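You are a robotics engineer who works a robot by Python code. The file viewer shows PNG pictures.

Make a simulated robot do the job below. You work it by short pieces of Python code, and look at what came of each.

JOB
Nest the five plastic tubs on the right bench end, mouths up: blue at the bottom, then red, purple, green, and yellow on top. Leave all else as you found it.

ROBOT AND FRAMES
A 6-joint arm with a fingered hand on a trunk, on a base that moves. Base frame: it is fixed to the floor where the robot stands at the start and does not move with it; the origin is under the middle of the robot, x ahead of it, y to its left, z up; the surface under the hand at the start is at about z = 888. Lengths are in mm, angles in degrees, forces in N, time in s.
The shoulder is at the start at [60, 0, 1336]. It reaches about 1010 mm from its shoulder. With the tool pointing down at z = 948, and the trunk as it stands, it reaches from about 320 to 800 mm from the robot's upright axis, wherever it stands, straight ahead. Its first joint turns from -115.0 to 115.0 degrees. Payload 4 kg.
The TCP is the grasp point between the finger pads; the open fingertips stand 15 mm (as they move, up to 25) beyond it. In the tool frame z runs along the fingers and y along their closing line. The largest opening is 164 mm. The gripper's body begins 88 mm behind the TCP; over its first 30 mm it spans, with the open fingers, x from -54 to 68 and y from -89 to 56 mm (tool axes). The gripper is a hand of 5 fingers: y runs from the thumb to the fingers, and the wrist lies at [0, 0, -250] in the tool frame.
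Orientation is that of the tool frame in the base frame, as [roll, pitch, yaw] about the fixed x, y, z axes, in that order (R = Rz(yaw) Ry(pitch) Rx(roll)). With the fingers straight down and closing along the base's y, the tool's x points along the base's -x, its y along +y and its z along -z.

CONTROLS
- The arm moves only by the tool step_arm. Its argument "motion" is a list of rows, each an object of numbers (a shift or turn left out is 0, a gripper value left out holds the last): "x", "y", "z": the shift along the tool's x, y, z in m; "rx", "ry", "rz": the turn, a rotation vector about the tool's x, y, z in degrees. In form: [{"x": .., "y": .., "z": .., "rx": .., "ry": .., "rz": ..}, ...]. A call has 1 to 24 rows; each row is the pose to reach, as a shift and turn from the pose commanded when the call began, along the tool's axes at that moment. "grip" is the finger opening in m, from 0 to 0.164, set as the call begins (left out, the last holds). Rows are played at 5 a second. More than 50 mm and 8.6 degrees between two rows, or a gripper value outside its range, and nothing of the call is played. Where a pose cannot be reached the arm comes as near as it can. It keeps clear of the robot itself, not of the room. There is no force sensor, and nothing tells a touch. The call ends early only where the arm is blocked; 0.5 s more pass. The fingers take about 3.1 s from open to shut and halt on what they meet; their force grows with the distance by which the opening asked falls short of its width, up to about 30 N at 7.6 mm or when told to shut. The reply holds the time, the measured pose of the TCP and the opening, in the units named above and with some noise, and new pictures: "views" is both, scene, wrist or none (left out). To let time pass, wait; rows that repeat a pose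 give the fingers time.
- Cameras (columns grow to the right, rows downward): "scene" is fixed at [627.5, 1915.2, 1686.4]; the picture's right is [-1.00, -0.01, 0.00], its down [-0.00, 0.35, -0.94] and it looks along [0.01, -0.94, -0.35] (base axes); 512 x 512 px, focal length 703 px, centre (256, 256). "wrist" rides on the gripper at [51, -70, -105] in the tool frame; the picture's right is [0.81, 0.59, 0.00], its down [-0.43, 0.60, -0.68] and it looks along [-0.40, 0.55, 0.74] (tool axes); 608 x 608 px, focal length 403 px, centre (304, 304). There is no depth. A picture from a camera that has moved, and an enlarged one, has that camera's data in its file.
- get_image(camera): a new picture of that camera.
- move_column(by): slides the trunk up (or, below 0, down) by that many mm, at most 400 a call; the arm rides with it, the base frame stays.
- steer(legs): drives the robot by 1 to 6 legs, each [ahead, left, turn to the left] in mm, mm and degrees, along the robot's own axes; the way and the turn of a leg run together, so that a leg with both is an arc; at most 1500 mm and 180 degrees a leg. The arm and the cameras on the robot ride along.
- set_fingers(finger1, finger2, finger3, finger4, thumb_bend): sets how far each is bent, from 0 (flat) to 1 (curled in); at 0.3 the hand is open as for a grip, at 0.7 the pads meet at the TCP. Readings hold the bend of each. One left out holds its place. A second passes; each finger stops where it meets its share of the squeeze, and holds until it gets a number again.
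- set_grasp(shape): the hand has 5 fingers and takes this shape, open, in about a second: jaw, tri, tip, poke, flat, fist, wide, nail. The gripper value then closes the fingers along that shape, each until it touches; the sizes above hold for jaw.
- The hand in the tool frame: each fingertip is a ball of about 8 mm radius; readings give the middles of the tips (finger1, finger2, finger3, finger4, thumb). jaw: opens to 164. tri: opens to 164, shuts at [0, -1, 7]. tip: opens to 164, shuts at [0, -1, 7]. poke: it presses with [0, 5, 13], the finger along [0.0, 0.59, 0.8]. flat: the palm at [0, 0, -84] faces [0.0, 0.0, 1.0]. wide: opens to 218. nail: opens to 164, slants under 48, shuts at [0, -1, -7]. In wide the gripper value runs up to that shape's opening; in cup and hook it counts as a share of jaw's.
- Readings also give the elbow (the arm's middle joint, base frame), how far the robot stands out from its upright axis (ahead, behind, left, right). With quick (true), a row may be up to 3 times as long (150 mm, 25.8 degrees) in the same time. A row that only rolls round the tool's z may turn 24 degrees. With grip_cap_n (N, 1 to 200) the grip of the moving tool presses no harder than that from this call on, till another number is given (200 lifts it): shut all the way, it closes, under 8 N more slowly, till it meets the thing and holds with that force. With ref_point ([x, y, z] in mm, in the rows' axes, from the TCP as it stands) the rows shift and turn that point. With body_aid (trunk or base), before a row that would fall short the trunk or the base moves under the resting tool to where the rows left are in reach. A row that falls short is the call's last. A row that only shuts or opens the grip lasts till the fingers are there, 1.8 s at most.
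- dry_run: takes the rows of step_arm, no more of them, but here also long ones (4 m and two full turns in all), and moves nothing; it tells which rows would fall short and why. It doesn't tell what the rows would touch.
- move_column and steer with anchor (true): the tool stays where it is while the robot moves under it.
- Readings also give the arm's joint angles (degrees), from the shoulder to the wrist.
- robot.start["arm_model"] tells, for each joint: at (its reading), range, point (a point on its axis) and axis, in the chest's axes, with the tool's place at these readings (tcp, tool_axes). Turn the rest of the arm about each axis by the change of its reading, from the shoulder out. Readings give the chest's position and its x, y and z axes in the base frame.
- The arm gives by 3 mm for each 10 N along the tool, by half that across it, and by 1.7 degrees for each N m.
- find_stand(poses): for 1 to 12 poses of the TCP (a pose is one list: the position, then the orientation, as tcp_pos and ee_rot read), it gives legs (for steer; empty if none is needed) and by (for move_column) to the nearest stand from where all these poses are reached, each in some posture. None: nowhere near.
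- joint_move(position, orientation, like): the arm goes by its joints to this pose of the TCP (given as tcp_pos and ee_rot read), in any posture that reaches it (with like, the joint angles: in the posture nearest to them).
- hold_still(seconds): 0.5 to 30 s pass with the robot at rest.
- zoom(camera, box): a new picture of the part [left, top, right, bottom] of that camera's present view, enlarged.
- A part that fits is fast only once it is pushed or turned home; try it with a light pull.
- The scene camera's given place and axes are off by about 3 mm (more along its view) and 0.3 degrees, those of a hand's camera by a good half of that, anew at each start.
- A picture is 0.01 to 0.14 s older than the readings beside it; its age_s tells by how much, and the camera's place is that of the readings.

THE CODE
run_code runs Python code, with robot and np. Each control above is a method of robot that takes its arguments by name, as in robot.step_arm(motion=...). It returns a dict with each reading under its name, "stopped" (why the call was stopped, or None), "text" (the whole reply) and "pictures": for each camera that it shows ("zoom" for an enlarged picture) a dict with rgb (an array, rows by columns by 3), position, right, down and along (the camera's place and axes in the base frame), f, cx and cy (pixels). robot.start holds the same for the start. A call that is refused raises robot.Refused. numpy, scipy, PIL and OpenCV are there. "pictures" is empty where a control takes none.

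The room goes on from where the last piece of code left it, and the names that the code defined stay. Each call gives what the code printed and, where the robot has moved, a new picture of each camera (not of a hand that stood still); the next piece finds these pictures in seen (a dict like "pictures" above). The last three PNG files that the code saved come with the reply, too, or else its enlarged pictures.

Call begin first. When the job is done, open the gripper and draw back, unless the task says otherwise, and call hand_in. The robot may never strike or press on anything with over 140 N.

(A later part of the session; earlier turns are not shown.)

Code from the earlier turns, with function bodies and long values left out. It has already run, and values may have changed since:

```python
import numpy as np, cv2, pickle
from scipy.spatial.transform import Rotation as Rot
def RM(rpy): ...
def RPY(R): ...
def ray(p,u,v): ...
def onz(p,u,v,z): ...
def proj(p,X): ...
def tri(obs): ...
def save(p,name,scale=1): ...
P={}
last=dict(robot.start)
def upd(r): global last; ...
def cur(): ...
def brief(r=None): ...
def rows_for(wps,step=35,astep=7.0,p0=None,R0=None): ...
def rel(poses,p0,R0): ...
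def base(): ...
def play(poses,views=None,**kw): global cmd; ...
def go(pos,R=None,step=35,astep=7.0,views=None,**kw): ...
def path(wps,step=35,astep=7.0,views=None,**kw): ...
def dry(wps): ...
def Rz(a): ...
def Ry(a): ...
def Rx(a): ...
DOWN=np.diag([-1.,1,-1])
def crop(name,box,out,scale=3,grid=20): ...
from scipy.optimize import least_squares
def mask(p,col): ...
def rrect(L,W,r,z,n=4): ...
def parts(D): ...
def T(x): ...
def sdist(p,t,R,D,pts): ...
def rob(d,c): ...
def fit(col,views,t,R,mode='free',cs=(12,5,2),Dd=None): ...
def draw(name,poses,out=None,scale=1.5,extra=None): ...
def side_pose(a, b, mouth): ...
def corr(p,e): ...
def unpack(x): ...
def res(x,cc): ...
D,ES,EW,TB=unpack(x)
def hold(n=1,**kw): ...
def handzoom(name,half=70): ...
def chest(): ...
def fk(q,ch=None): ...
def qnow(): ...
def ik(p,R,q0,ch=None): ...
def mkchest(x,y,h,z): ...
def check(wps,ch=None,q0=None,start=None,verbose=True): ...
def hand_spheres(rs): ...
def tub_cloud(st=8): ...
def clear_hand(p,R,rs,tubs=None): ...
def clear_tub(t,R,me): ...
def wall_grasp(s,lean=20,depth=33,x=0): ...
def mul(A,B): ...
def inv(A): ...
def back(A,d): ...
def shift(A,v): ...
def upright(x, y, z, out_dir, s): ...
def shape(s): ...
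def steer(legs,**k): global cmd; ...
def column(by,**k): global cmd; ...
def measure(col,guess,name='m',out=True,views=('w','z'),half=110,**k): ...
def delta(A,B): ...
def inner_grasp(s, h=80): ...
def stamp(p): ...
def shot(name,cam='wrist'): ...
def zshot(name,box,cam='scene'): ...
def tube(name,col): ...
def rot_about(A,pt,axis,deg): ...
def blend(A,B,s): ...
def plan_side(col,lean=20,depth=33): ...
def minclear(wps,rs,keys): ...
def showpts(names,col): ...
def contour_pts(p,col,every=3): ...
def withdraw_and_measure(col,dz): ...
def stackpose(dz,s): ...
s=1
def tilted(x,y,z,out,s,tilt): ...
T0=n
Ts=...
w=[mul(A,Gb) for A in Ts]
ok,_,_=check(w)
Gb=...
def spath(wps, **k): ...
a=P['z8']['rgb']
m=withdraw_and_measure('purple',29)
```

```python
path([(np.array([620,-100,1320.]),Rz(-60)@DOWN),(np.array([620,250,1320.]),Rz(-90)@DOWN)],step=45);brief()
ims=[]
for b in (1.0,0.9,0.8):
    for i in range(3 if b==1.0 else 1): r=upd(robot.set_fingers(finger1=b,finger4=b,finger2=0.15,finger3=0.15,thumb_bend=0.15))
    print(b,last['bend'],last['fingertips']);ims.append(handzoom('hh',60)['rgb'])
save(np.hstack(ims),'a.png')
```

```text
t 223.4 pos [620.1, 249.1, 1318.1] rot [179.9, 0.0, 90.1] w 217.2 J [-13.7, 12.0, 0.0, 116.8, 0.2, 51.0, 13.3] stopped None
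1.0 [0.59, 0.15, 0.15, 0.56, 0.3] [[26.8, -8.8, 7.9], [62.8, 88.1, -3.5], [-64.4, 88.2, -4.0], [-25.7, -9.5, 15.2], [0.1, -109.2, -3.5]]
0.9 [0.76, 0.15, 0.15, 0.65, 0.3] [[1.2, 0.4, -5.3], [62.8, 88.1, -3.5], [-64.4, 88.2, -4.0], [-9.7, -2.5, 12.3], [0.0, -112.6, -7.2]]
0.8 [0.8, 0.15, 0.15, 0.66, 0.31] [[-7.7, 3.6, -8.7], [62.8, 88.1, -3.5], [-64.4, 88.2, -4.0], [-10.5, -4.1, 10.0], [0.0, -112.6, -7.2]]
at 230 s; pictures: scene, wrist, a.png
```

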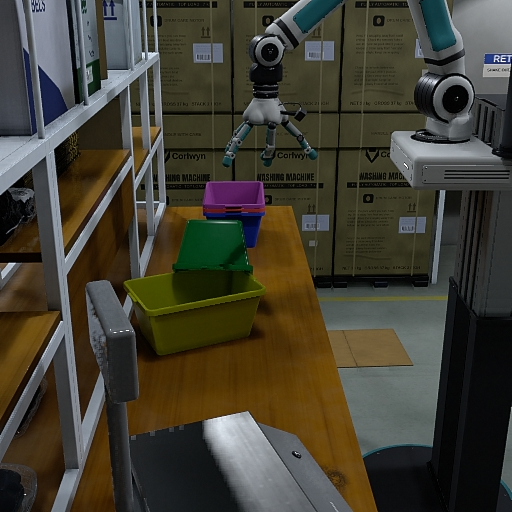

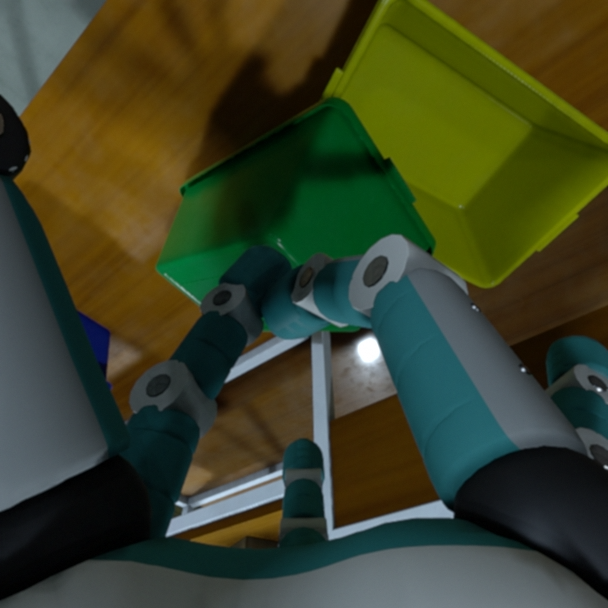

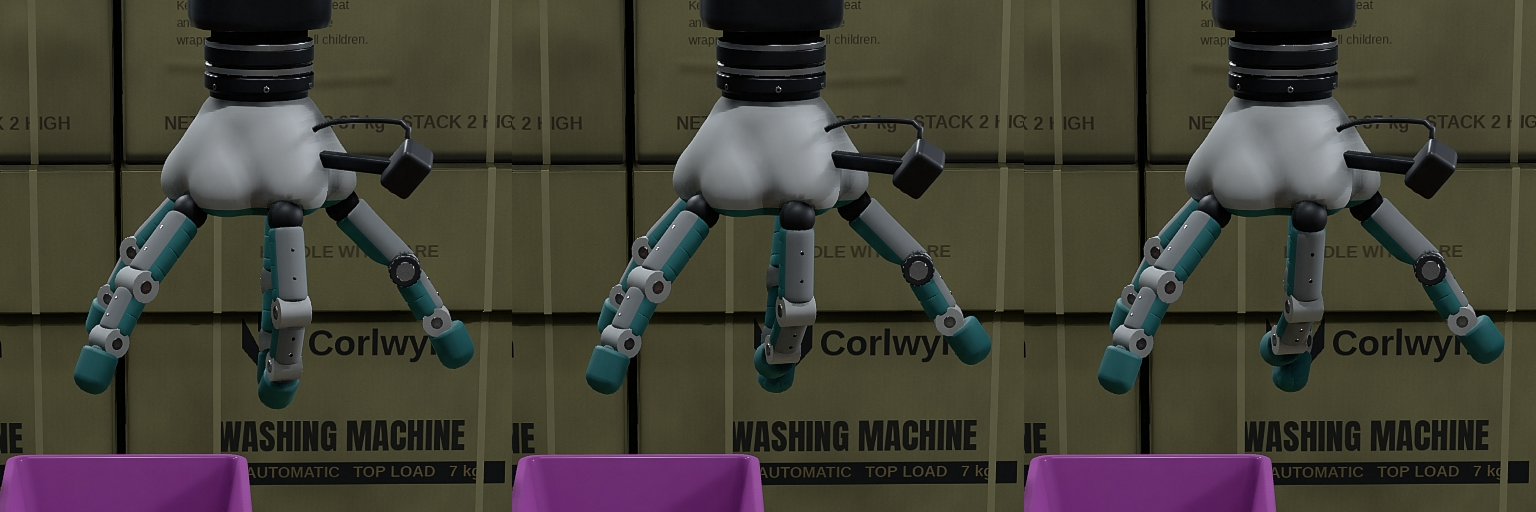

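```python
ims=[]
for i in range(3): upd(robot.set_fingers(finger4=0.0))
for i in range(3): upd(robot.set_fingers(finger1=1.0))
print(last['bend'],last['fingertips']);ims.append(handzoom('hh',60)['rgb'])
for i in range(5): upd(robot.set_fingers(finger4=1.0));print(last['bend'],last['fingertips'])
ims.append(handzoom('hh',60)['rgb'])
save(np.hstack(ims),'a.png')
```

```text
[1.0, 0.15, 0.15, 0.06, 0.25] [[-20.4, 5.9, -47.2], [62.8, 88.1, -3.5], [-64.4, 88.2, -4.0], [-111.2, -36.1, -10.0], [0.4, -109.4, -5.6]]
[1.0, 0.15, 0.15, 0.3, 0.3] [[-20.4, 5.9, -47.2], [62.8, 88.1, -3.5], [-64.4, 88.2, -4.0], [-86.1, -27.6, 5.0], [0.4, -109.4, -5.6]]
[1.0, 0.15, 0.15, 0.46, 0.31] [[-20.4, 5.9, -47.2], [62.8, 88.1, -3.5], [-64.4, 88.2, -4.0], [-54.7, -17.3, 10.0], [0.4, -109.4, -5.6]]
[1.0, 0.15, 0.15, 0.62, 0.31] [[-20.4, 5.9, -47.2], [62.8, 88.1, -3.5], [-64.4, 88.2, -4.0], [-24.9, -7.6, 4.1], [0.4, -109.4, -5.6]]
[1.0, 0.15, 0.15, 0.78, 0.19] [[-20.4, 5.9, -47.2], [62.8, 88.1, -3.5], [-64.4, 88.2, -4.0], [0.2, -0.1, -10.6], [-0.4, -115.0, -8.8]]
[1.0, 0.15, 0.15, 0.87, 0.19] [[-20.7, 6.8, -50.4], [62.8, 88.1, -3.5], [-64.4, 88.2, -4.0], [12.2, 3.5, -24.7], [-0.4, -115.0, -8.8]]
at 244 s; pictures: scene, wrist, a.png
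```

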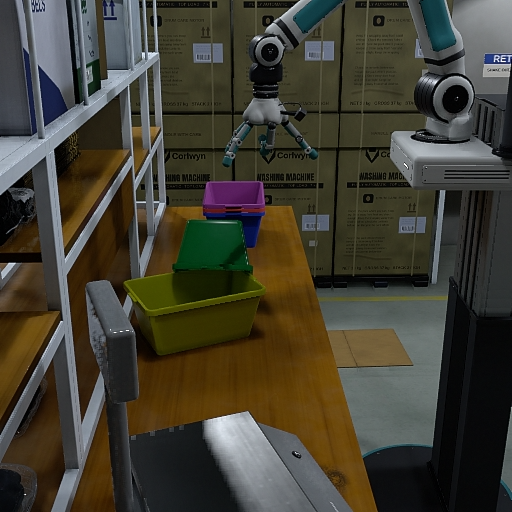

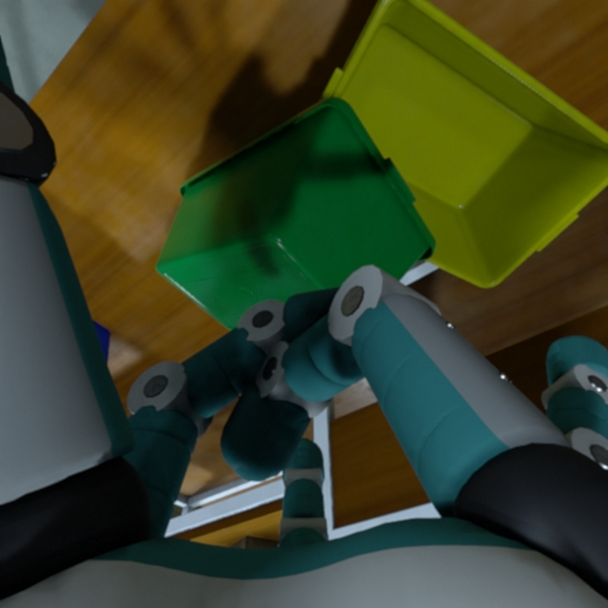

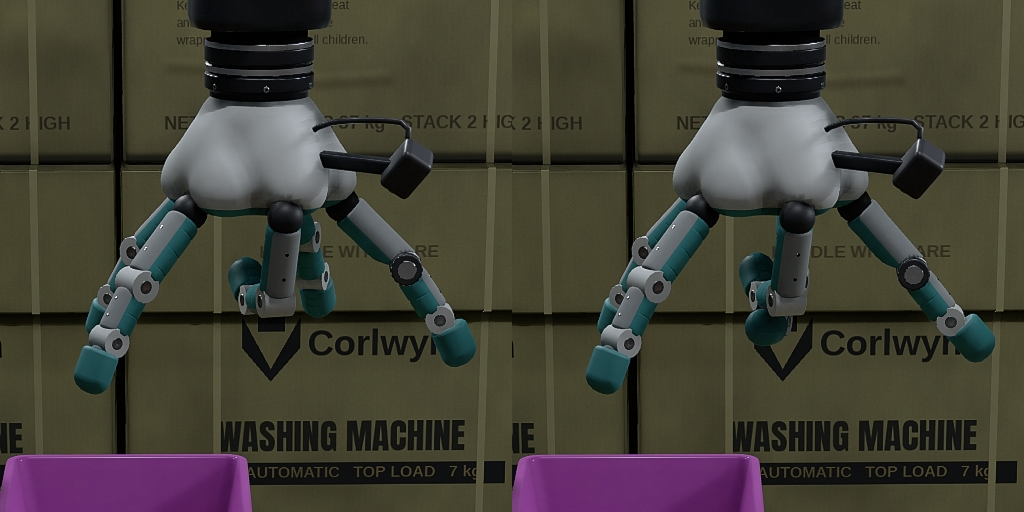

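```python
Tg=TB['green'];print(np.round(Tg[1],2).tolist())
Go=(np.array([0,8.4,12.]),np.eye(3))
gp=mul(Tg,Go);print(gp[0],RPY(gp[1]))
Rflat=np.c_[[0,1,0],[1,0,0],[0,0,-1.]]
def gpose(x,y,z,ang): return np.array([x,y,z],float),Ry(-ang)@Rflat
Tl=[shift(Tg,[0,0,30]),shift(Tg,[0,-10,120]),gpose(700,-50,1200,0),gpose(660,-55,1130,45),gpose(600,-55,1060,85),gpose(600,-55,1002,85)]
for A,B in zip([Tg]+Tl[:-1],Tl):print(B[0],clear_tub(*blend(A,B,.5),'green'),clear_tub(*B,'green'))
wg=[(np.array([660,0,1300.]),Rflat),back(gp,100),gp]+[mul(A,Go) for A in Tl]
for st in ((30,-55,1330),(30,-55,1250)):
    print(st);check(wg[:6],mkchest(st[0],st[1],0,st[2]),q0=[0,30,90,0,60,0],start=wg[0])
for st in ((30,-55,1150),(-80,-55,1250),(-80,-55,1150)):
    print(st);check(wg[5:],mkchest(st[0],st[1],0,st[2]),q0=[0,30,90,0,60,0],start=wg[5])
```

```text
[[-0.03, 1.0, 0.03], [0.86, 0.01, 0.51], [0.51, 0.04, -0.86]]
[ 762.    78.4 1073.4] [177.3 -30.9  92.1]
[ 753.3   72.1 1113.3] {'purple': 255, 'yellow': 10, 'blue': 255, 'red': 255, 'bench': 13, 'shelf': 114} {'purple': 255, 'yellow': 21, 'blue': 257, 'red': 255, 'bench': 28, 'shelf': 114}
[ 753.3   62.1 1203.3] {'purple': 255, 'yellow': 49, 'blue': 261, 'red': 257, 'bench': 73, 'shelf': 114} {'purple': 262, 'yellow': 83, 'blue': 272, 'red': 267, 'bench': 118, 'shelf': 114}
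[ 700.  -50. 1200.] {'purple': 173, 'yellow': 85, 'blue': 173, 'red': 172, 'bench': 141, 'shelf': 144} {'purple': 79, 'yellow': 75, 'blue': 91, 'red': 84, 'bench': 177, 'shelf': 175}
[ 660.  -55. 1130.] {'purple': 73, 'yellow': 63, 'blue': 76, 'red': 74, 'bench': 113, 'shelf': 151} {'purple': 71, 'yellow': 68, 'blue': 70, 'red': 70, 'bench': 74, 'shelf': 149}
[ 600.  -55. 1060.] {'purple': 70, 'yellow': 69, 'blue': 70, 'red': 70, 'bench': 57, 'shelf': 181} {'purple': 71, 'yellow': 67, 'blue': 71, 'red': 71, 'bench': 59, 'shelf': 233}
[ 600.  -55. 1002.] {'purple': 71, 'yellow': 68, 'blue': 71, 'red': 71, 'bench': 30, 'shelf': 233} {'purple': 79, 'yellow': 68, 'blue': 71, 'red': 74, 'bench': 1, 'shelf': 233}
(30, -55, 1330)
0 [ 660.    0. 1300.] q [-5.5 23.9 84.1  0.  72.1  5.4] err 0.0 dq 12 margin 9 wrist [ 660.1    0.1 1550. ]
1 [ 759.3   27.  1159.1] q [  4.   49.2  69.4  34.2  66.4 -20.8] err 0.0 dq 9 margin 13 wrist [ 752.5 -101.5 1373.4]
2 [ 762.    78.4 1073.4] q [ -0.4  56.7  69.   37.2  58.3 -22.1] err 0.0 dq 4 margin 19 wrist [ 755.2  -50.1 1287.7]
3 [ 762.    78.4 1103.4] q [ -0.4  53.9  69.4  36.3  60.3 -20.5] err 0.0 dq 3 margin 21 wrist [ 755.2  -50.1 1317.7]
4 [ 762.    68.4 1193.4] q [  0.5  47.   68.   33.9  67.5 -15.8] err 0.0 dq 4 margin 13 wrist [ 755.2  -60.1 1407.7]
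5 [ 708.4  -50.  1188. ] q [-0.4 37.1 80.3  0.  62.7  0.4] err 0.0 dq 9 margin 15 wrist [ 708.5  -49.9 1438. ]
(30, -55, 1250)
0 [ 660.    0. 1300.] q [-5.5 21.2 76.9  0.  81.   5.5] err 5.7 dq 21 margin 0 wrist [ 654.7   -0.4 1547.3]
1 [ 759.3   27.  1159.1] q [  4.   44.2  66.2  32.5  73.2 -16. ] err 0.0 dq 8 margin 2 wrist [ 752.5 -101.5 1373.4]
2 [ 762.    78.4 1073.4] q [ -0.4  49.8  69.1  35.   63.9 -17.6] err 0.0 dq 5 margin 13 wrist [ 755.2  -50.1 1287.7]
3 [ 762.    78.4 1103.4] q [ -0.4  47.7  68.4  34.2  66.2 -15.7] err 0.0 dq 2 margin 15 wrist [ 755.2  -50.1 1317.7]
4 [ 762.    68.4 1193.4] q [  0.5  42.8  63.4  32.2  74.9 -10.8] err 0.0 dq 5 margin 6 wrist [ 755.2  -60.1 1407.7]
5 [ 708.4  -50.  1188. ] q [-0.4 32.9 75.2  0.  72.   0.4] err 0.0 dq 8 margin 7 wrist [ 708.5  -49.9 1438. ]
(30, -55, 1150)
0 [ 708.4  -50.  1188. ] q [-0.4 28.4 68.6  0.  81.   0.4] err 12.7 dq 21 margin 0 wrist [ 695.7  -50.  1432.4]
1 [ 674.4  -55.  1127.5] q [  0.    2.6 122.    0.2  10.5  -0.2] err 0.0 dq 15 margin 11 wrist [ 497.7  -54.9 1304.3]
2 [ 612.7  -55.  1067.3] q [  0.1  19.7 147.   -0.1 -71.8   0. ] err 11.5 dq 23 margin 0 wrist [ 374.7  -54.9 1085.6]
3 [ 612.7  -55.  1009.3] q [  0.   30.5 146.   -0.1 -81.    0. ] err 2.5 dq 11 margin 0 wrist [ 364.6  -54.9 1033.9]
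(-80, -55, 1250)
0 [ 708.4  -50.  1188. ] q [-0.4 52.2 43.9  0.  81.   0.4] err 18.7 dq 46 margin 0 wrist [ 686.6  -50.1 1432.1]
1 [ 674.4  -55.  1127.5] q [  0.   27.  105.4   0.7   2.7  -0.7] err 0.0 dq 18 margin 12 wrist [ 497.7  -54.9 1304.3]
2 [ 612.7  -55.  1067.3] q [  0.   43.7 125.6  -0.  -74.2   0. ] err 0.0 dq 19 margin 7 wrist [ 363.6  -54.9 1089.2]
3 [ 612.7  -55.  1009.3] q [  0.   53.5 120.9  -0.  -79.3   0. ] err 0.0 dq 10 margin 2 wrist [ 363.6  -54.9 1031.2]
(-80, -55, 1150)
0 [ 708.4  -50.  1188. ] q [-0.4 42.8 48.   0.  81.   0.4] err 51.8 dq 42 margin 0 wrist [ 650.9  -50.3 1416.6]
1 [ 674.4  -55.  1127.5] q [  0.   18.7 101.3   0.1  15.1  -0.1] err 5.5 dq 18 margin 0 wrist [ 497.7  -54.9 1304.3]
2 [ 612.7  -55.  1067.3] q [  0.   27.  130.5  -0.  -62.4   0. ] err 0.0 dq 20 margin 16 wrist [ 363.6  -54.9 1089.2]
3 [ 612.7  -55.  1009.3] q [  0.   36.6 128.2  -0.  -69.7   0. ] err 0.0 dq 10 margin 11 wrist [ 363.6  -54.9 1031.2]
at 244 s; pictures: none, as the robot has not moved
```

```python
steer([[-90,-197,0.4]]);brief()
column(-120,anchor=True);brief()
go([640,30,1270],Rflat);brief()
zshot('z5',[110,170,340,400]);shot('w12')
n=fit('green',['w12','z5','w8','w9'],*TB['green'],cs=(4,2));print(delta(n,TB['green']));TB['green']=n
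Tg=n;gp=mul(Tg,Go)
ok,_,_=check([back(gp,90),gp])
if ok:
    go(*back(gp,90));brief()
    upd(robot.set_fingers(finger2=0.13,finger3=0.13));print(last['bend'],last['fingertips'])
    shot('w13');draw('w13',[Tg],'a.png');draw('w12',[Tg,TB['yellow']],'b.png')
```

```text
base [30.4, -53.9, 0.2] chest [31.8, -52.1, 1454.6] None
t 246.4 pos [530.3, 55.2, 1319.0] rot [-179.9, -0.1, 90.5] w 115.8 J [-13.8, 12.1, 0.0, 116.8, 0.1, 51.0, 13.4] stopped None
chest [30.9, -52.7, 1336.0] None
t 248.9 pos [530.3, 56.1, 1319.0] rot [180.0, -0.1, 90.5] w 115.6 J [-13.8, 3.7, 0.0, 108.4, 0.1, 67.7, 13.4] stopped None
t 250.9 pos [639.8, 27.3, 1269.0] rot [179.9, -0.1, 89.8] w 115.9 J [-8.3, 21.8, 0.0, 92.3, 0.1, 65.6, 8.4] stopped None
green t [ 753.7   72.2 1082.8] rpy [177.4 -31.2  92.3] inl 0.44 out 0.00
(array([ 0.4,  0. , -0.5]), array([0.3, 0. , 0.2]))
0 [ 760.1   31.8 1149.8] q [  4.1  50.2  70.   35.   65.1 -22.1] err 0.0 dq 9 margin 16 wrist [ 753.8  -97.7 1363.5]
1 [ 762.4   78.5 1072.9] q [  0.   57.2  69.3  37.8  58.1 -23.3] err 0.0 dq 4 margin 20 wrist [ 756.   -51.1 1286.6]
t 252.6 pos [760.8, 29.3, 1149.3] rot [177.3, -31.1, 92.4] w 115.4 J [4.1, 49.6, 0.0, 70.7, 34.8, 64.9, -22.3] stopped None
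[1.0, 0.13, 0.13, 0.88, 0.17] [[-20.7, 6.8, -50.4], [64.6, 89.6, -6.0], [-64.4, 89.6, -4.2], [11.7, 4.1, -24.9], [-0.4, -115.5, -7.4]]
at 254 s; pictures: scene, wrist, a.png, b.png
```

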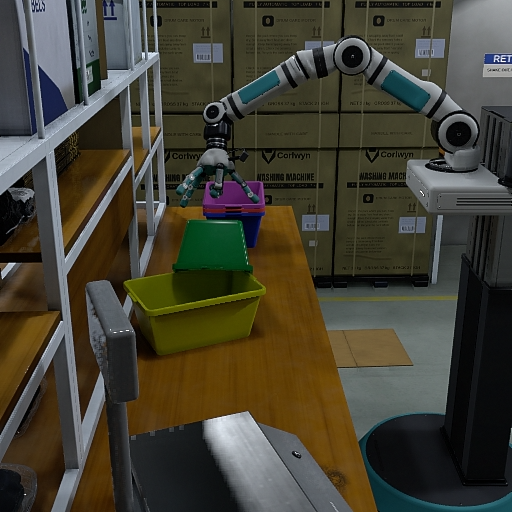

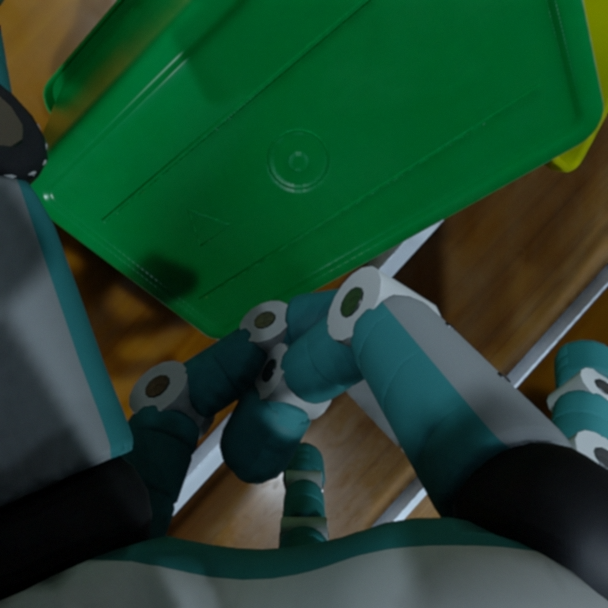

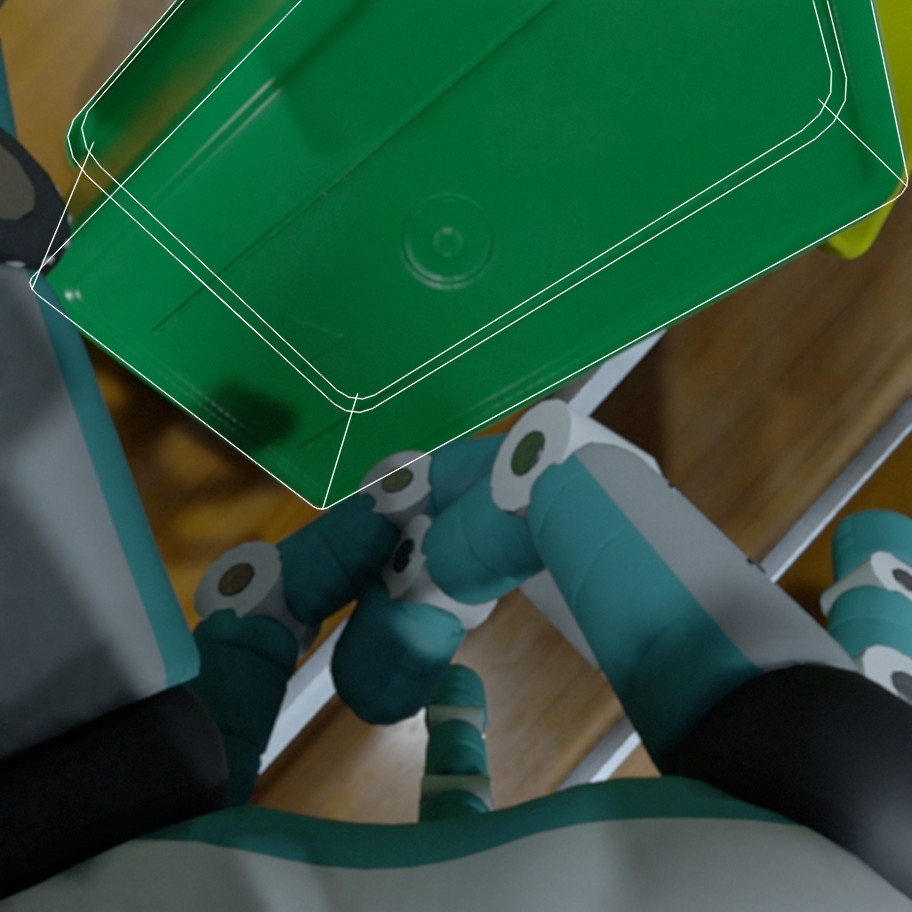

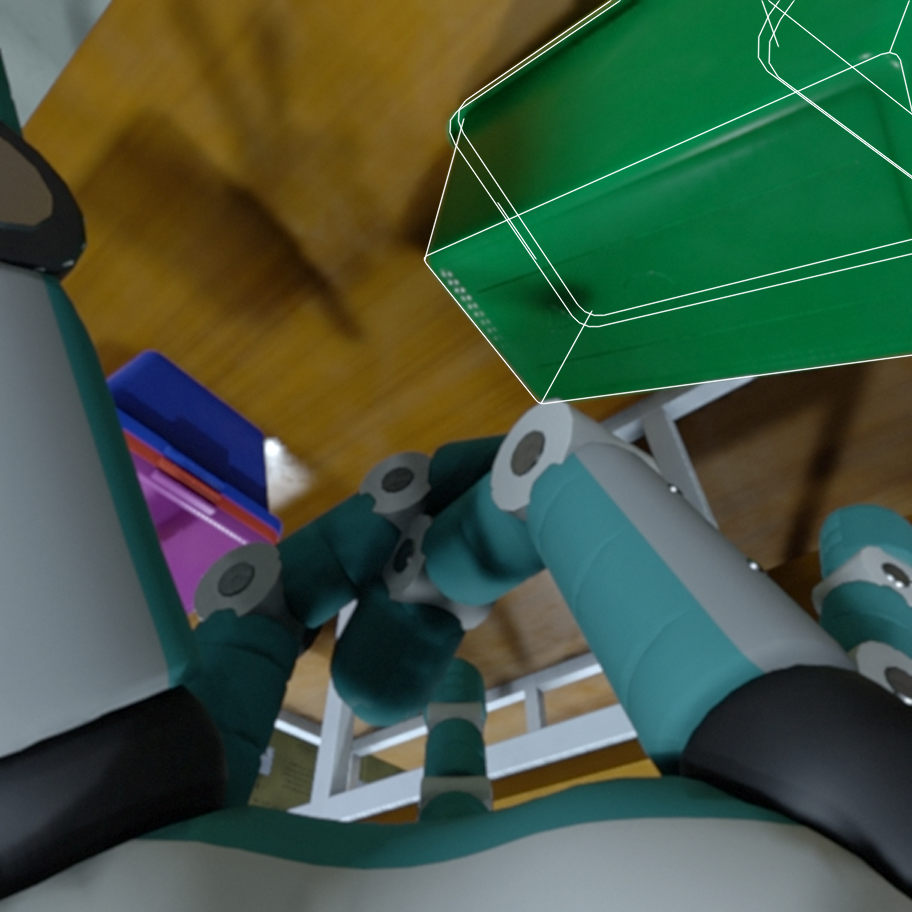

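```python
for b in (0.25,0.32,0.40,0.2):
    for i in range(2): upd(robot.set_fingers(finger2=b,finger3=b,thumb_bend=b))
    print(b,last['bend'],last['fingertips'])
```

```text
0.25 [1.0, 0.25, 0.25, 0.88, 0.29] [[-20.7, 6.8, -50.4], [57.3, 77.3, 3.8], [-56.9, 77.3, 3.1], [11.7, 4.1, -24.9], [-0.2, -102.1, 2.6]]
0.32 [1.0, 0.32, 0.32, 0.88, 0.33] [[-20.7, 6.8, -50.4], [51.6, 70.2, 8.1], [-51.8, 69.6, 6.8], [11.7, 4.1, -24.9], [-0.2, -92.1, 4.9]]
0.4 [1.0, 0.4, 0.4, 0.88, 0.42] [[-20.7, 6.8, -50.4], [40.6, 56.3, 6.9], [-40.8, 55.9, 6.2], [11.7, 4.1, -24.9], [0.1, -70.6, 7.2]]
0.2 [1.0, 0.22, 0.26, 0.88, 0.3] [[-20.7, 6.8, -50.4], [58.7, 81.2, 0.3], [-56.1, 77.1, 2.6], [11.7, 4.1, -24.9], [0.7, -104.8, -1.5]]
at 263 s; pictures: scene, wrist
```

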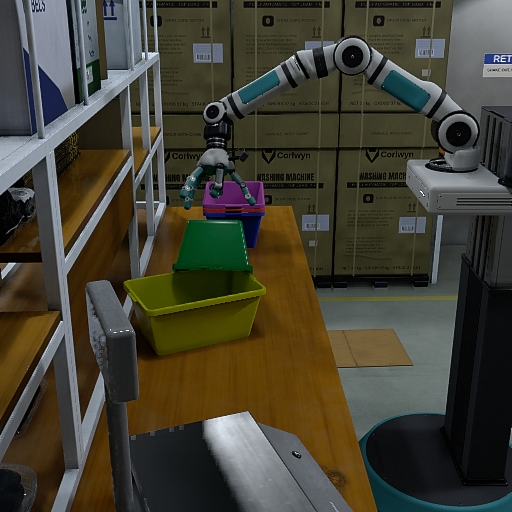

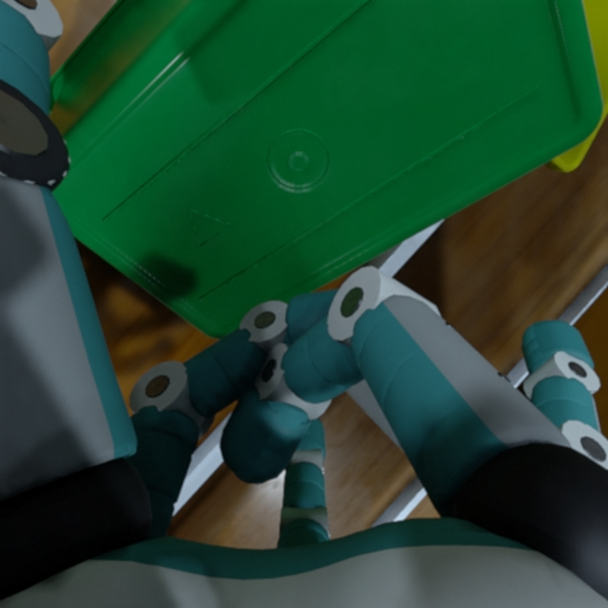

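```python
upd(robot.set_fingers(finger2=0.18,finger3=0.18,thumb_bend=0.2));print(last['bend'],last['fingertips'])
Go=(np.array([0,10,12.]),np.eye(3));gp=mul(Tg,Go)
spath([back(gp,25)],step=15);spath([gp],step=6);brief();print(last['fingertips'])
zshot('z10',[150,160,290,300]);a=draw('z10',[Tg],None,1.3)
for i in range(3):
    upd(robot.set_fingers(finger2=0.5,finger3=0.5,thumb_bend=0.5));print(last['bend'],last['fingertips'],last['tcp_pos'])
zshot('z11',[150,160,290,300]);save(np.hstack([a,draw('z11',[Tg],None,1.3)]),'a.png')
```

```text
[1.0, 0.18, 0.18, 0.88, 0.23] [[-20.7, 6.8, -50.4], [61.6, 84.6, -1.8], [-62.4, 85.4, -1.9], [11.7, 4.1, -24.9], [-0.6, -109.0, -3.0]]
t 266.9 pos [763.5, 78.6, 1073.0] rot [177.5, -31.4, 92.2] w 111.8 J [0.0, 56.8, 0.0, 69.6, 37.9, 58.2, -23.3] stopped None
[[-20.7, 6.8, -50.4], [61.6, 84.6, -1.8], [-62.4, 85.4, -1.9], [11.7, 4.1, -24.9], [-0.5, -107.5, -2.5]]
[1.0, 0.25, 0.26, 0.88, 0.32] [[-20.7, 6.8, -50.4], [54.6, 78.6, 3.8], [-53.9, 77.6, 4.0], [11.7, 4.1, -24.9], [0.3, -85.4, 8.5]] [763.6, 77.8, 1074.0]
[1.0, 0.28, 0.28, 0.88, 0.35] [[-20.7, 6.8, -50.4], [53.8, 75.6, 5.0], [-54.9, 74.9, 4.0], [11.7, 4.1, -24.9], [0.2, -88.2, 4.7]] [764.1, 78.7, 1074.5]
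[1.0, 0.27, 0.28, 0.88, 0.36] [[-20.7, 6.8, -50.4], [54.9, 77.2, 2.9], [-54.3, 76.1, 4.1], [11.7, 4.1, -24.9], [0.0, -84.1, 6.7]] [763.4, 77.9, 1074.2]
at 270 s; pictures: scene, wrist, a.png
```

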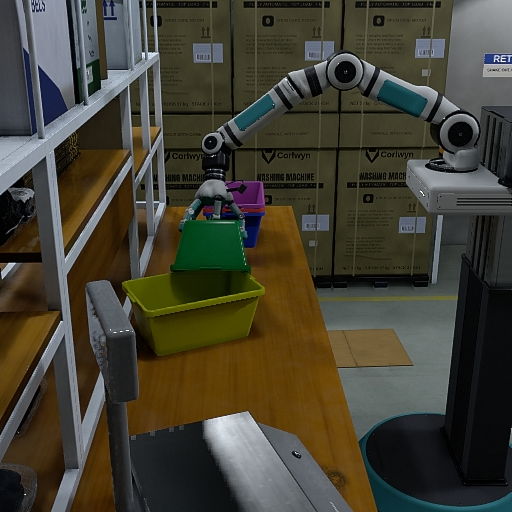

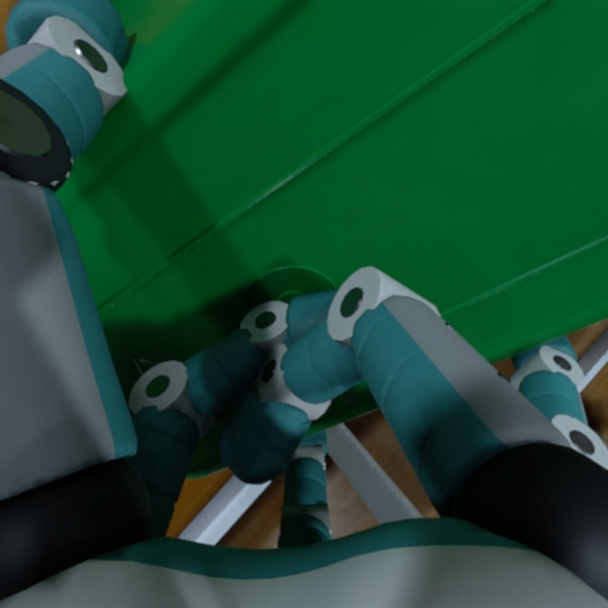

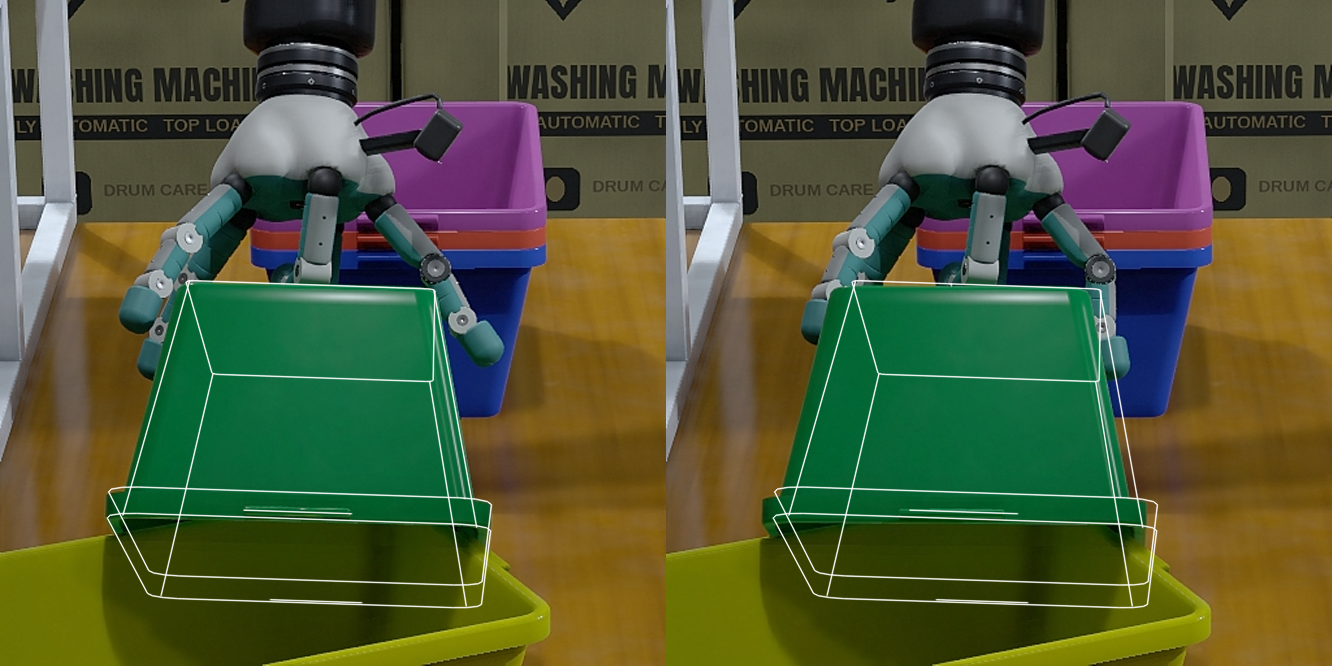

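```python
hold(5);print(last['fingertips'])
p,R=base();go(p+[0,0,25],R,step=7);brief();print(last['fingertips'])
nom=mul(cur(),inv(Go));m=measure('green',nom,half=80);print(delta(m,nom),mul(inv(m),cur())[0])
hold(15);print(last['fingertips'])
m2=measure('green',m,half=80);print(delta(m2,nom),mul(inv(m2),cur())[0],clear_tub(*m2,'green'))
```

```text
[[-20.7, 6.8, -50.4], [54.9, 77.2, 2.9], [-54.3, 76.1, 4.1], [11.7, 4.1, -24.9], [0.0, -84.1, 6.7]]
t 272.3 pos [763.0, 78.2, 1099.1] rot [177.2, -31.2, 92.0] w 94.4 J [-0.1, 54.0, 0.0, 70.7, 37.3, 59.0, -21.9] stopped None
[[-20.7, 6.8, -50.4], [54.9, 77.2, 2.9], [-54.3, 76.1, 4.1], [11.7, 4.1, -24.9], [0.0, -84.1, 6.7]]
green t [ 758.8  201.1 1172.9] rpy [179.2 -15.3  91.2] inl 0.29 out 0.00
(array([  6.2, 129.2,  63.9]), array([-15.9,   1.4,   0. ])) [-138.1    1.    38.6]
[[-20.7, 6.8, -50.4], [54.9, 77.2, 2.9], [-54.3, 76.1, 4.1], [11.7, 4.1, -24.9], [0.0, -84.1, 6.7]]
green t [ 762.3  186.8 1162.2] rpy [-179.3  -24.1   92.2] inl 0.19 out 0.00
(array([  9.6, 115. ,  53.2]), array([-7.2,  2.8,  1.8])) [-125.    -3.3   13.5] {'purple': 368, 'yellow': 10, 'blue': 374, 'red': 370, 'bench': 88, 'shelf': 108}
at 275 s; pictures: scene, wrist, a.png
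```

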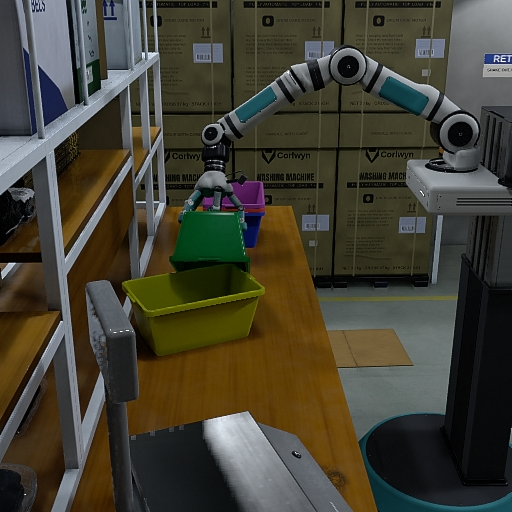

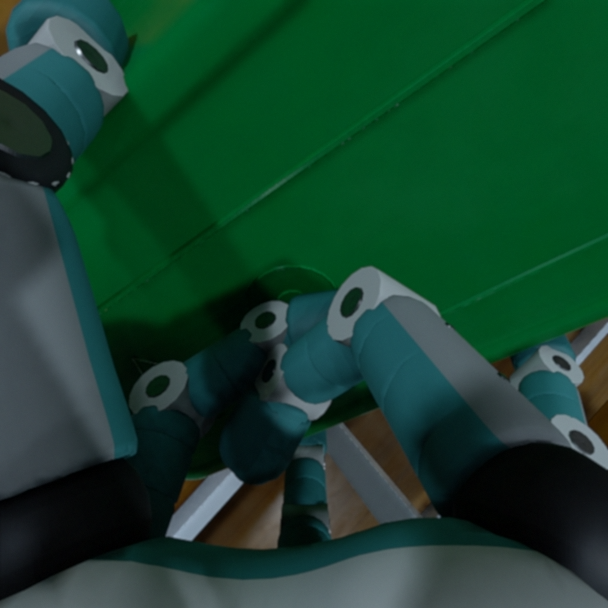

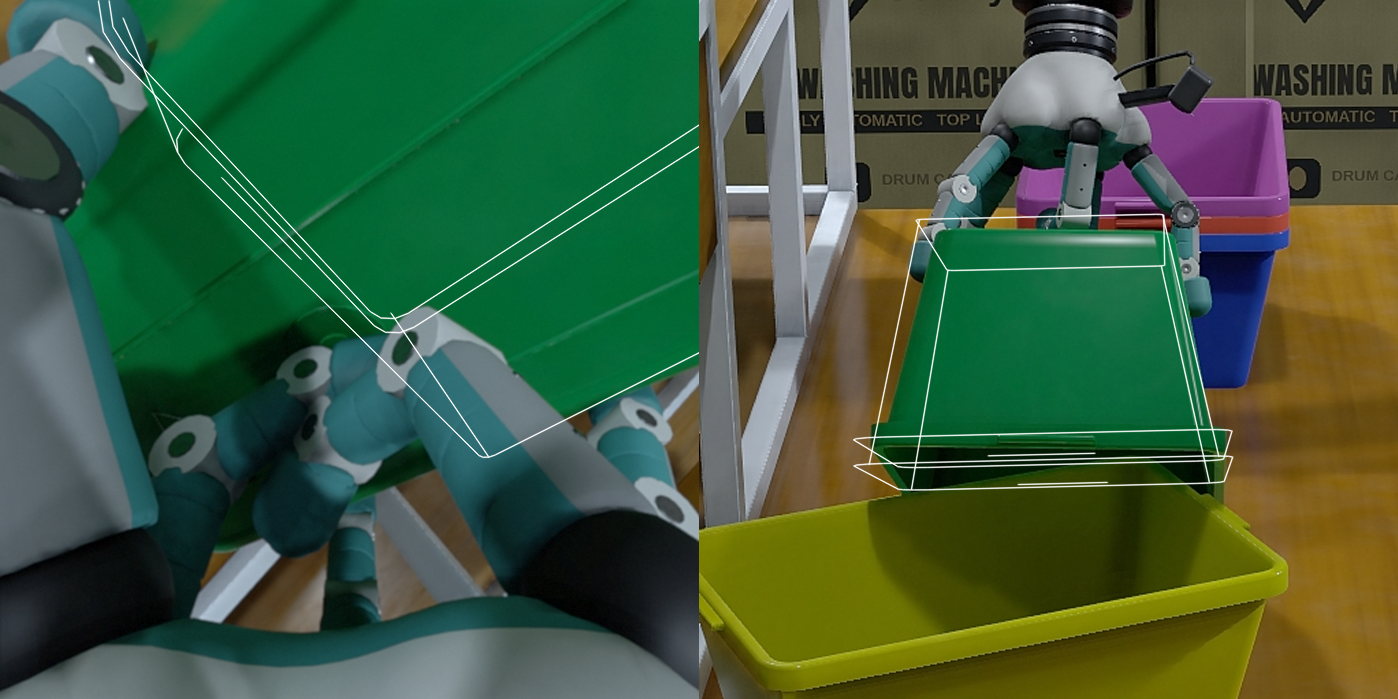

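```python
def mask(p,col):
    hsv=cv2.cvtColor(cv2.GaussianBlur(np.ascontiguousarray(p['rgb']).astype(np.uint8),(3,3),0),cv2.COLOR_RGB2HSV).astype(int)
    h,s,v=hsv[...,0]*2,hsv[...,1],hsv[...,2]
    m={'blue':(h>215)&(h<255)&(s>120)&(v>20),
       'red':((h<14)|(h>345))&(s>110)&(v>35),
       'purple':(h>270)&(h<325)&(s>90)&(v>25),
       'green':(h>100)&(h<156)&(s>150)&(v>15),
       'yellow':(h>52)&(h<80)&(s>170)&(v>30)}[col].astype(np.uint8)
    m=cv2.morphologyEx(m,cv2.MORPH_OPEN,np.ones((3,3),np.uint8))
    n,lab,st,_=cv2.connectedComponentsWithStats(m)
    out=np.zeros_like(m)
    if n>1:
        mx=st[1:,4].max()
        for i in range(1,n):
            if st[i,4]>max(150,0.08*mx): out[lab==i]=1
    return out
def fitp(col,views,t,R,wt=1.0,wr=2.0,cs=(8,4,2)):
    vs=[P[v] if isinstance(v,str) else v for v in views];pts=[contour_pts(p,col) for p in vs];t=np.array(t,float)
    pose=lambda x:(t+x[:3],Rot.from_rotvec(x[3:6]/100).as_matrix()@R)
    x=np.zeros(6)
    for c in cs:
        f=lambda x:np.concatenate([rob(sdist(p,*pose(x),D,q),c) for p,q in zip(vs,pts) if len(q)]+[x[:3]*wt,x[3:]*wr*0.5])
        x=least_squares(f,x,max_nfev=40).x
    return pose(x)
Go=(np.array([0,3.5,12.]),np.eye(3))
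w=[mul(A,Go) for A in (shift(Tg,[6,-10,125]),gpose(700,-55,1200,0))]
ok,_,_=check(w)
if ok:
    path(w,step=15,astep=3);brief();print(last['fingertips'])
    nom=mul(cur(),inv(Go));zshot('z12',[160,120,340,300]);shot('w14')
    m=fitp('green',['z12'],*nom);print(delta(m,nom));draw('z12',[m],'a.png')
```

```text
0 [ 763.5   68.4 1197.7] q [  0.7  46.7  68.8  34.3  67.3 -16.6] err 0.0 dq 4 margin 14 wrist [ 757.2  -61.1 1411.4]
1 [ 703.5  -55.  1188. ] q [ 0.2 36.  83.   0.1 61.  -0.2] err 0.0 dq 9 margin 16 wrist [ 703.6  -54.9 1438. ]
t 279.4 pos [704.0, -55.8, 1185.7] rot [180.0, -0.4, 90.2] w 94.2 J [0.5, 35.8, 0.0, 83.1, 0.5, 60.9, -0.8] stopped None
[[-20.7, 6.8, -50.4], [54.9, 77.2, 2.9], [-54.3, 76.1, 4.1], [11.7, 4.1, -24.9], [0.0, -84.1, 6.7]]
(array([ 1.9, -1.5,  2.3]), array([-0.8,  1.6, -0.6]))
at 279 s; pictures: scene, wrist, a.png
```

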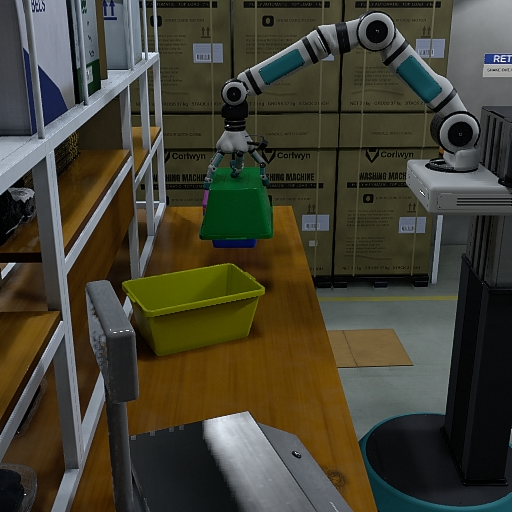

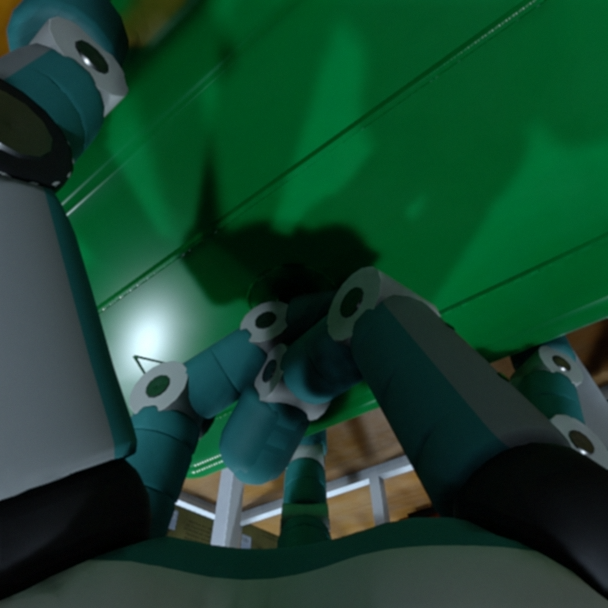

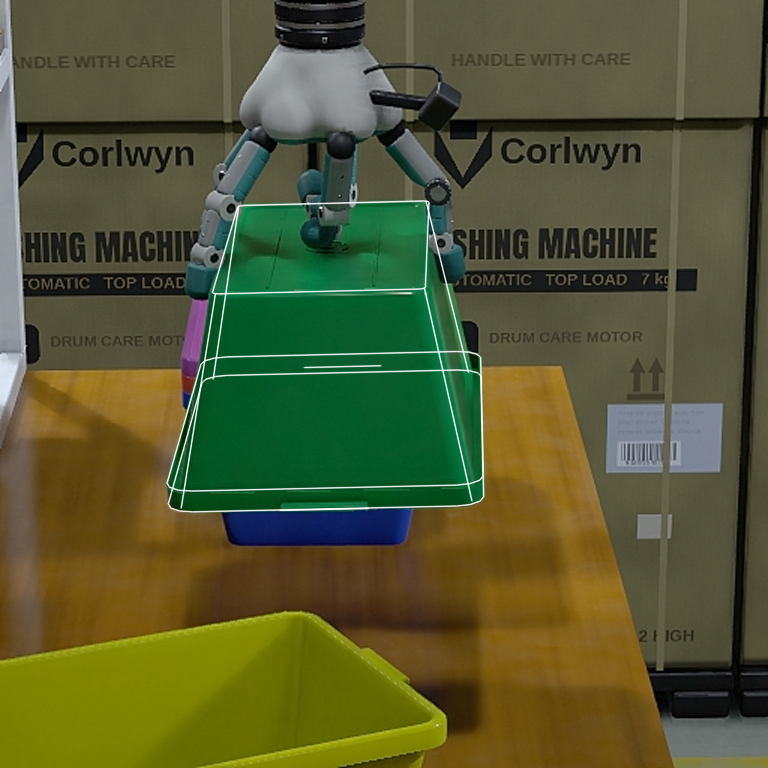

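```python
A1=gpose(680,-55,1090,30);w=[mul(A1,Go)];print(clear_tub(*A1,'green'))
ok,q,_=check(w)
A2=gpose(635,-55,1070,60);A3=gpose(600,-55,1030,85);A4=gpose(600,-55,1003,85)
print(check([mul(A,Go) for A in (A1,A2,A3,A4)],mkchest(-85,-55,0,1180),q0=q,start=w[0]))
if ok:
    path(w,step=15,astep=3);brief()
    steer([[-115,0,0]],anchor=True);brief()
    column(-155,anchor=True);brief();print(last['fingertips'])
    print(dry([mul(A,Go) for A in (blend(A1,A2,.5),A2,blend(A2,A3,.5),A3,A4)]))
```

```text
{'purple': 86, 'yellow': 79, 'blue': 79, 'red': 85, 'bench': 34, 'shelf': 141}
0 [ 689.   -55.  1081.4] q [  0.2  31.9 115.1   2.    3.   -2.1] err 0.0 dq 20 margin 32 wrist [ 564.1  -54.9 1297.9]
0 [ 689.   -55.  1081.4] q [ 0.  31.8 87.3  0.1 31.  -0.1] err 0.0 dq 28 margin 50 wrist [ 564.1  -54.9 1297.9]
1 [ 647.1  -55.  1067. ] q [  0.   24.  118.2  -0.1 -22.1   0.1] err 0.0 dq 18 margin 29 wrist [ 430.7  -54.9 1192.1]
2 [ 612.3  -55.  1032.4] q [  0.  38. 127.  -0. -70.   0.] err 0.0 dq 16 margin 11 wrist [ 363.2  -54.9 1054.3]
3 [ 612.3  -55.  1005.4] q [  0.   42.6 125.4  -0.  -72.9   0. ] err 0.0 dq 5 margin 8 wrist [ 363.2  -54.9 1027.3]
(np.True_, array([  0. ,  42.6, 125.4,  -0. , -72.9,   0. ]), np.float64(8.142330508876057))
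t 282.0 pos [689.3, -55.7, 1081.9] rot [149.8, 0.2, 89.9] w 94.2 J [0.2, 31.7, 0.0, 115.4, -3.3, 2.7, 3.3] stopped None
base [-85.5, -53.2, -0.1] chest [-81.7, -54.1, 1337.0] None
t 284.7 pos [689.5, -55.9, 1080.8] rot [149.8, 0.2, 89.9] w 94.2 J [0.2, 44.5, 0.0, 91.2, -0.8, 14.2, 0.8] stopped None
chest [-81.1, -54.1, 1181.5] None
t 287.4 pos [690.0, -56.2, 1080.9] rot [149.8, 0.2, 89.9] w 94.2 J [0.2, 30.8, 0.0, 88.8, -0.4, 30.2, 0.3] stopped None
[[-20.7, 6.8, -50.4], [53.1, 75.8, 5.1], [-53.7, 75.7, 3.6], [11.7, 4.1, -24.9], [0.0, -84.1, 6.7]]
every row is in reach
fingertips at the last pose, as now bent (base frame): [[562.0, -75.0, 1017.0], [623.0, -2.0, 1081.0], [621.0, -108.0, 1080.0], [586.0, -42.0, 1012.0], [609.0, -54.0, 922.0]]
at 287 s; pictures: scene, wrist
```

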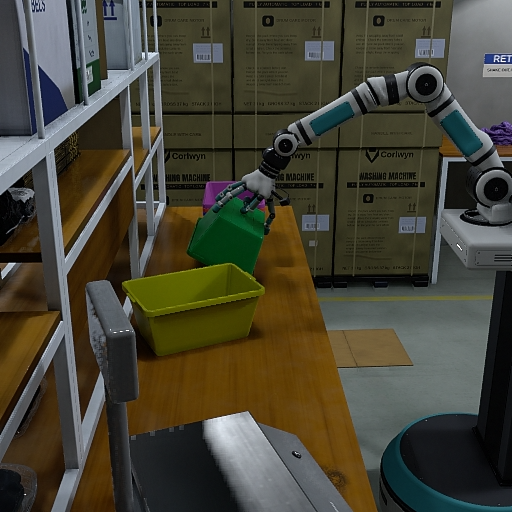

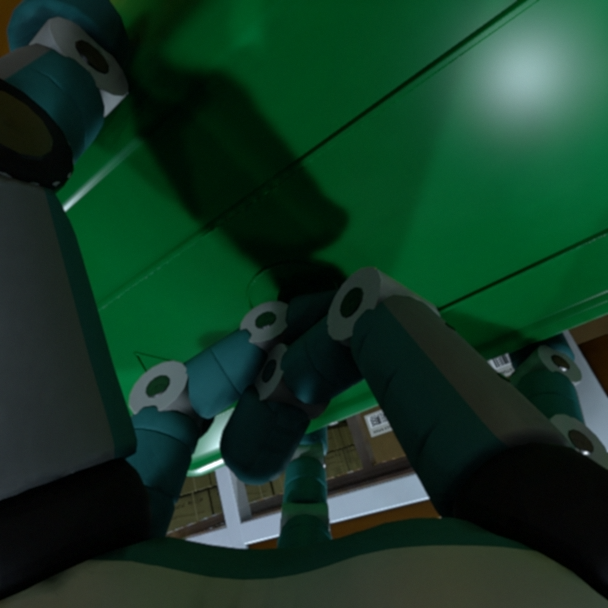

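```python
path([mul(A2,Go),mul(A3,Go)],step=15,astep=3.5);brief();print(last['fingertips'])
nom=mul(cur(),inv(Go));zshot('z12',[180,160,360,340]);shot('w14')
m=fitp('green',['z12'],*nom);print(delta(m,nom),clear_tub(*m,'green'));draw('z12',[m],'a.png')
print(clear_hand(*cur(),[20,94,94,12,84]))
```

```text
t 291.3 pos [611.1, -54.5, 1032.0] rot [95.2, 0.0, 89.9] w 94.4 J [0.2, 37.6, 0.0, 128.0, 0.0, -70.5, 0.0] stopped None
[[-20.7, 6.8, -50.4], [53.1, 75.8, 5.1], [-52.9, 74.4, 4.9], [11.7, 4.1, -24.9], [0.0, -84.1, 6.7]]
(array([ 3.3, -0.4,  0. ]), array([ 0.9,  1.4, -1.2])) {'purple': 69, 'yellow': 71, 'blue': 68, 'red': 67, 'bench': 23, 'shelf': 225}
{'purple': 187, 'yellow': 198, 'blue': 197, 'red': 191, 'green': 64, 'bench': 51, 'shelf': 349}
at 291 s; pictures: scene, wrist, a.png
```

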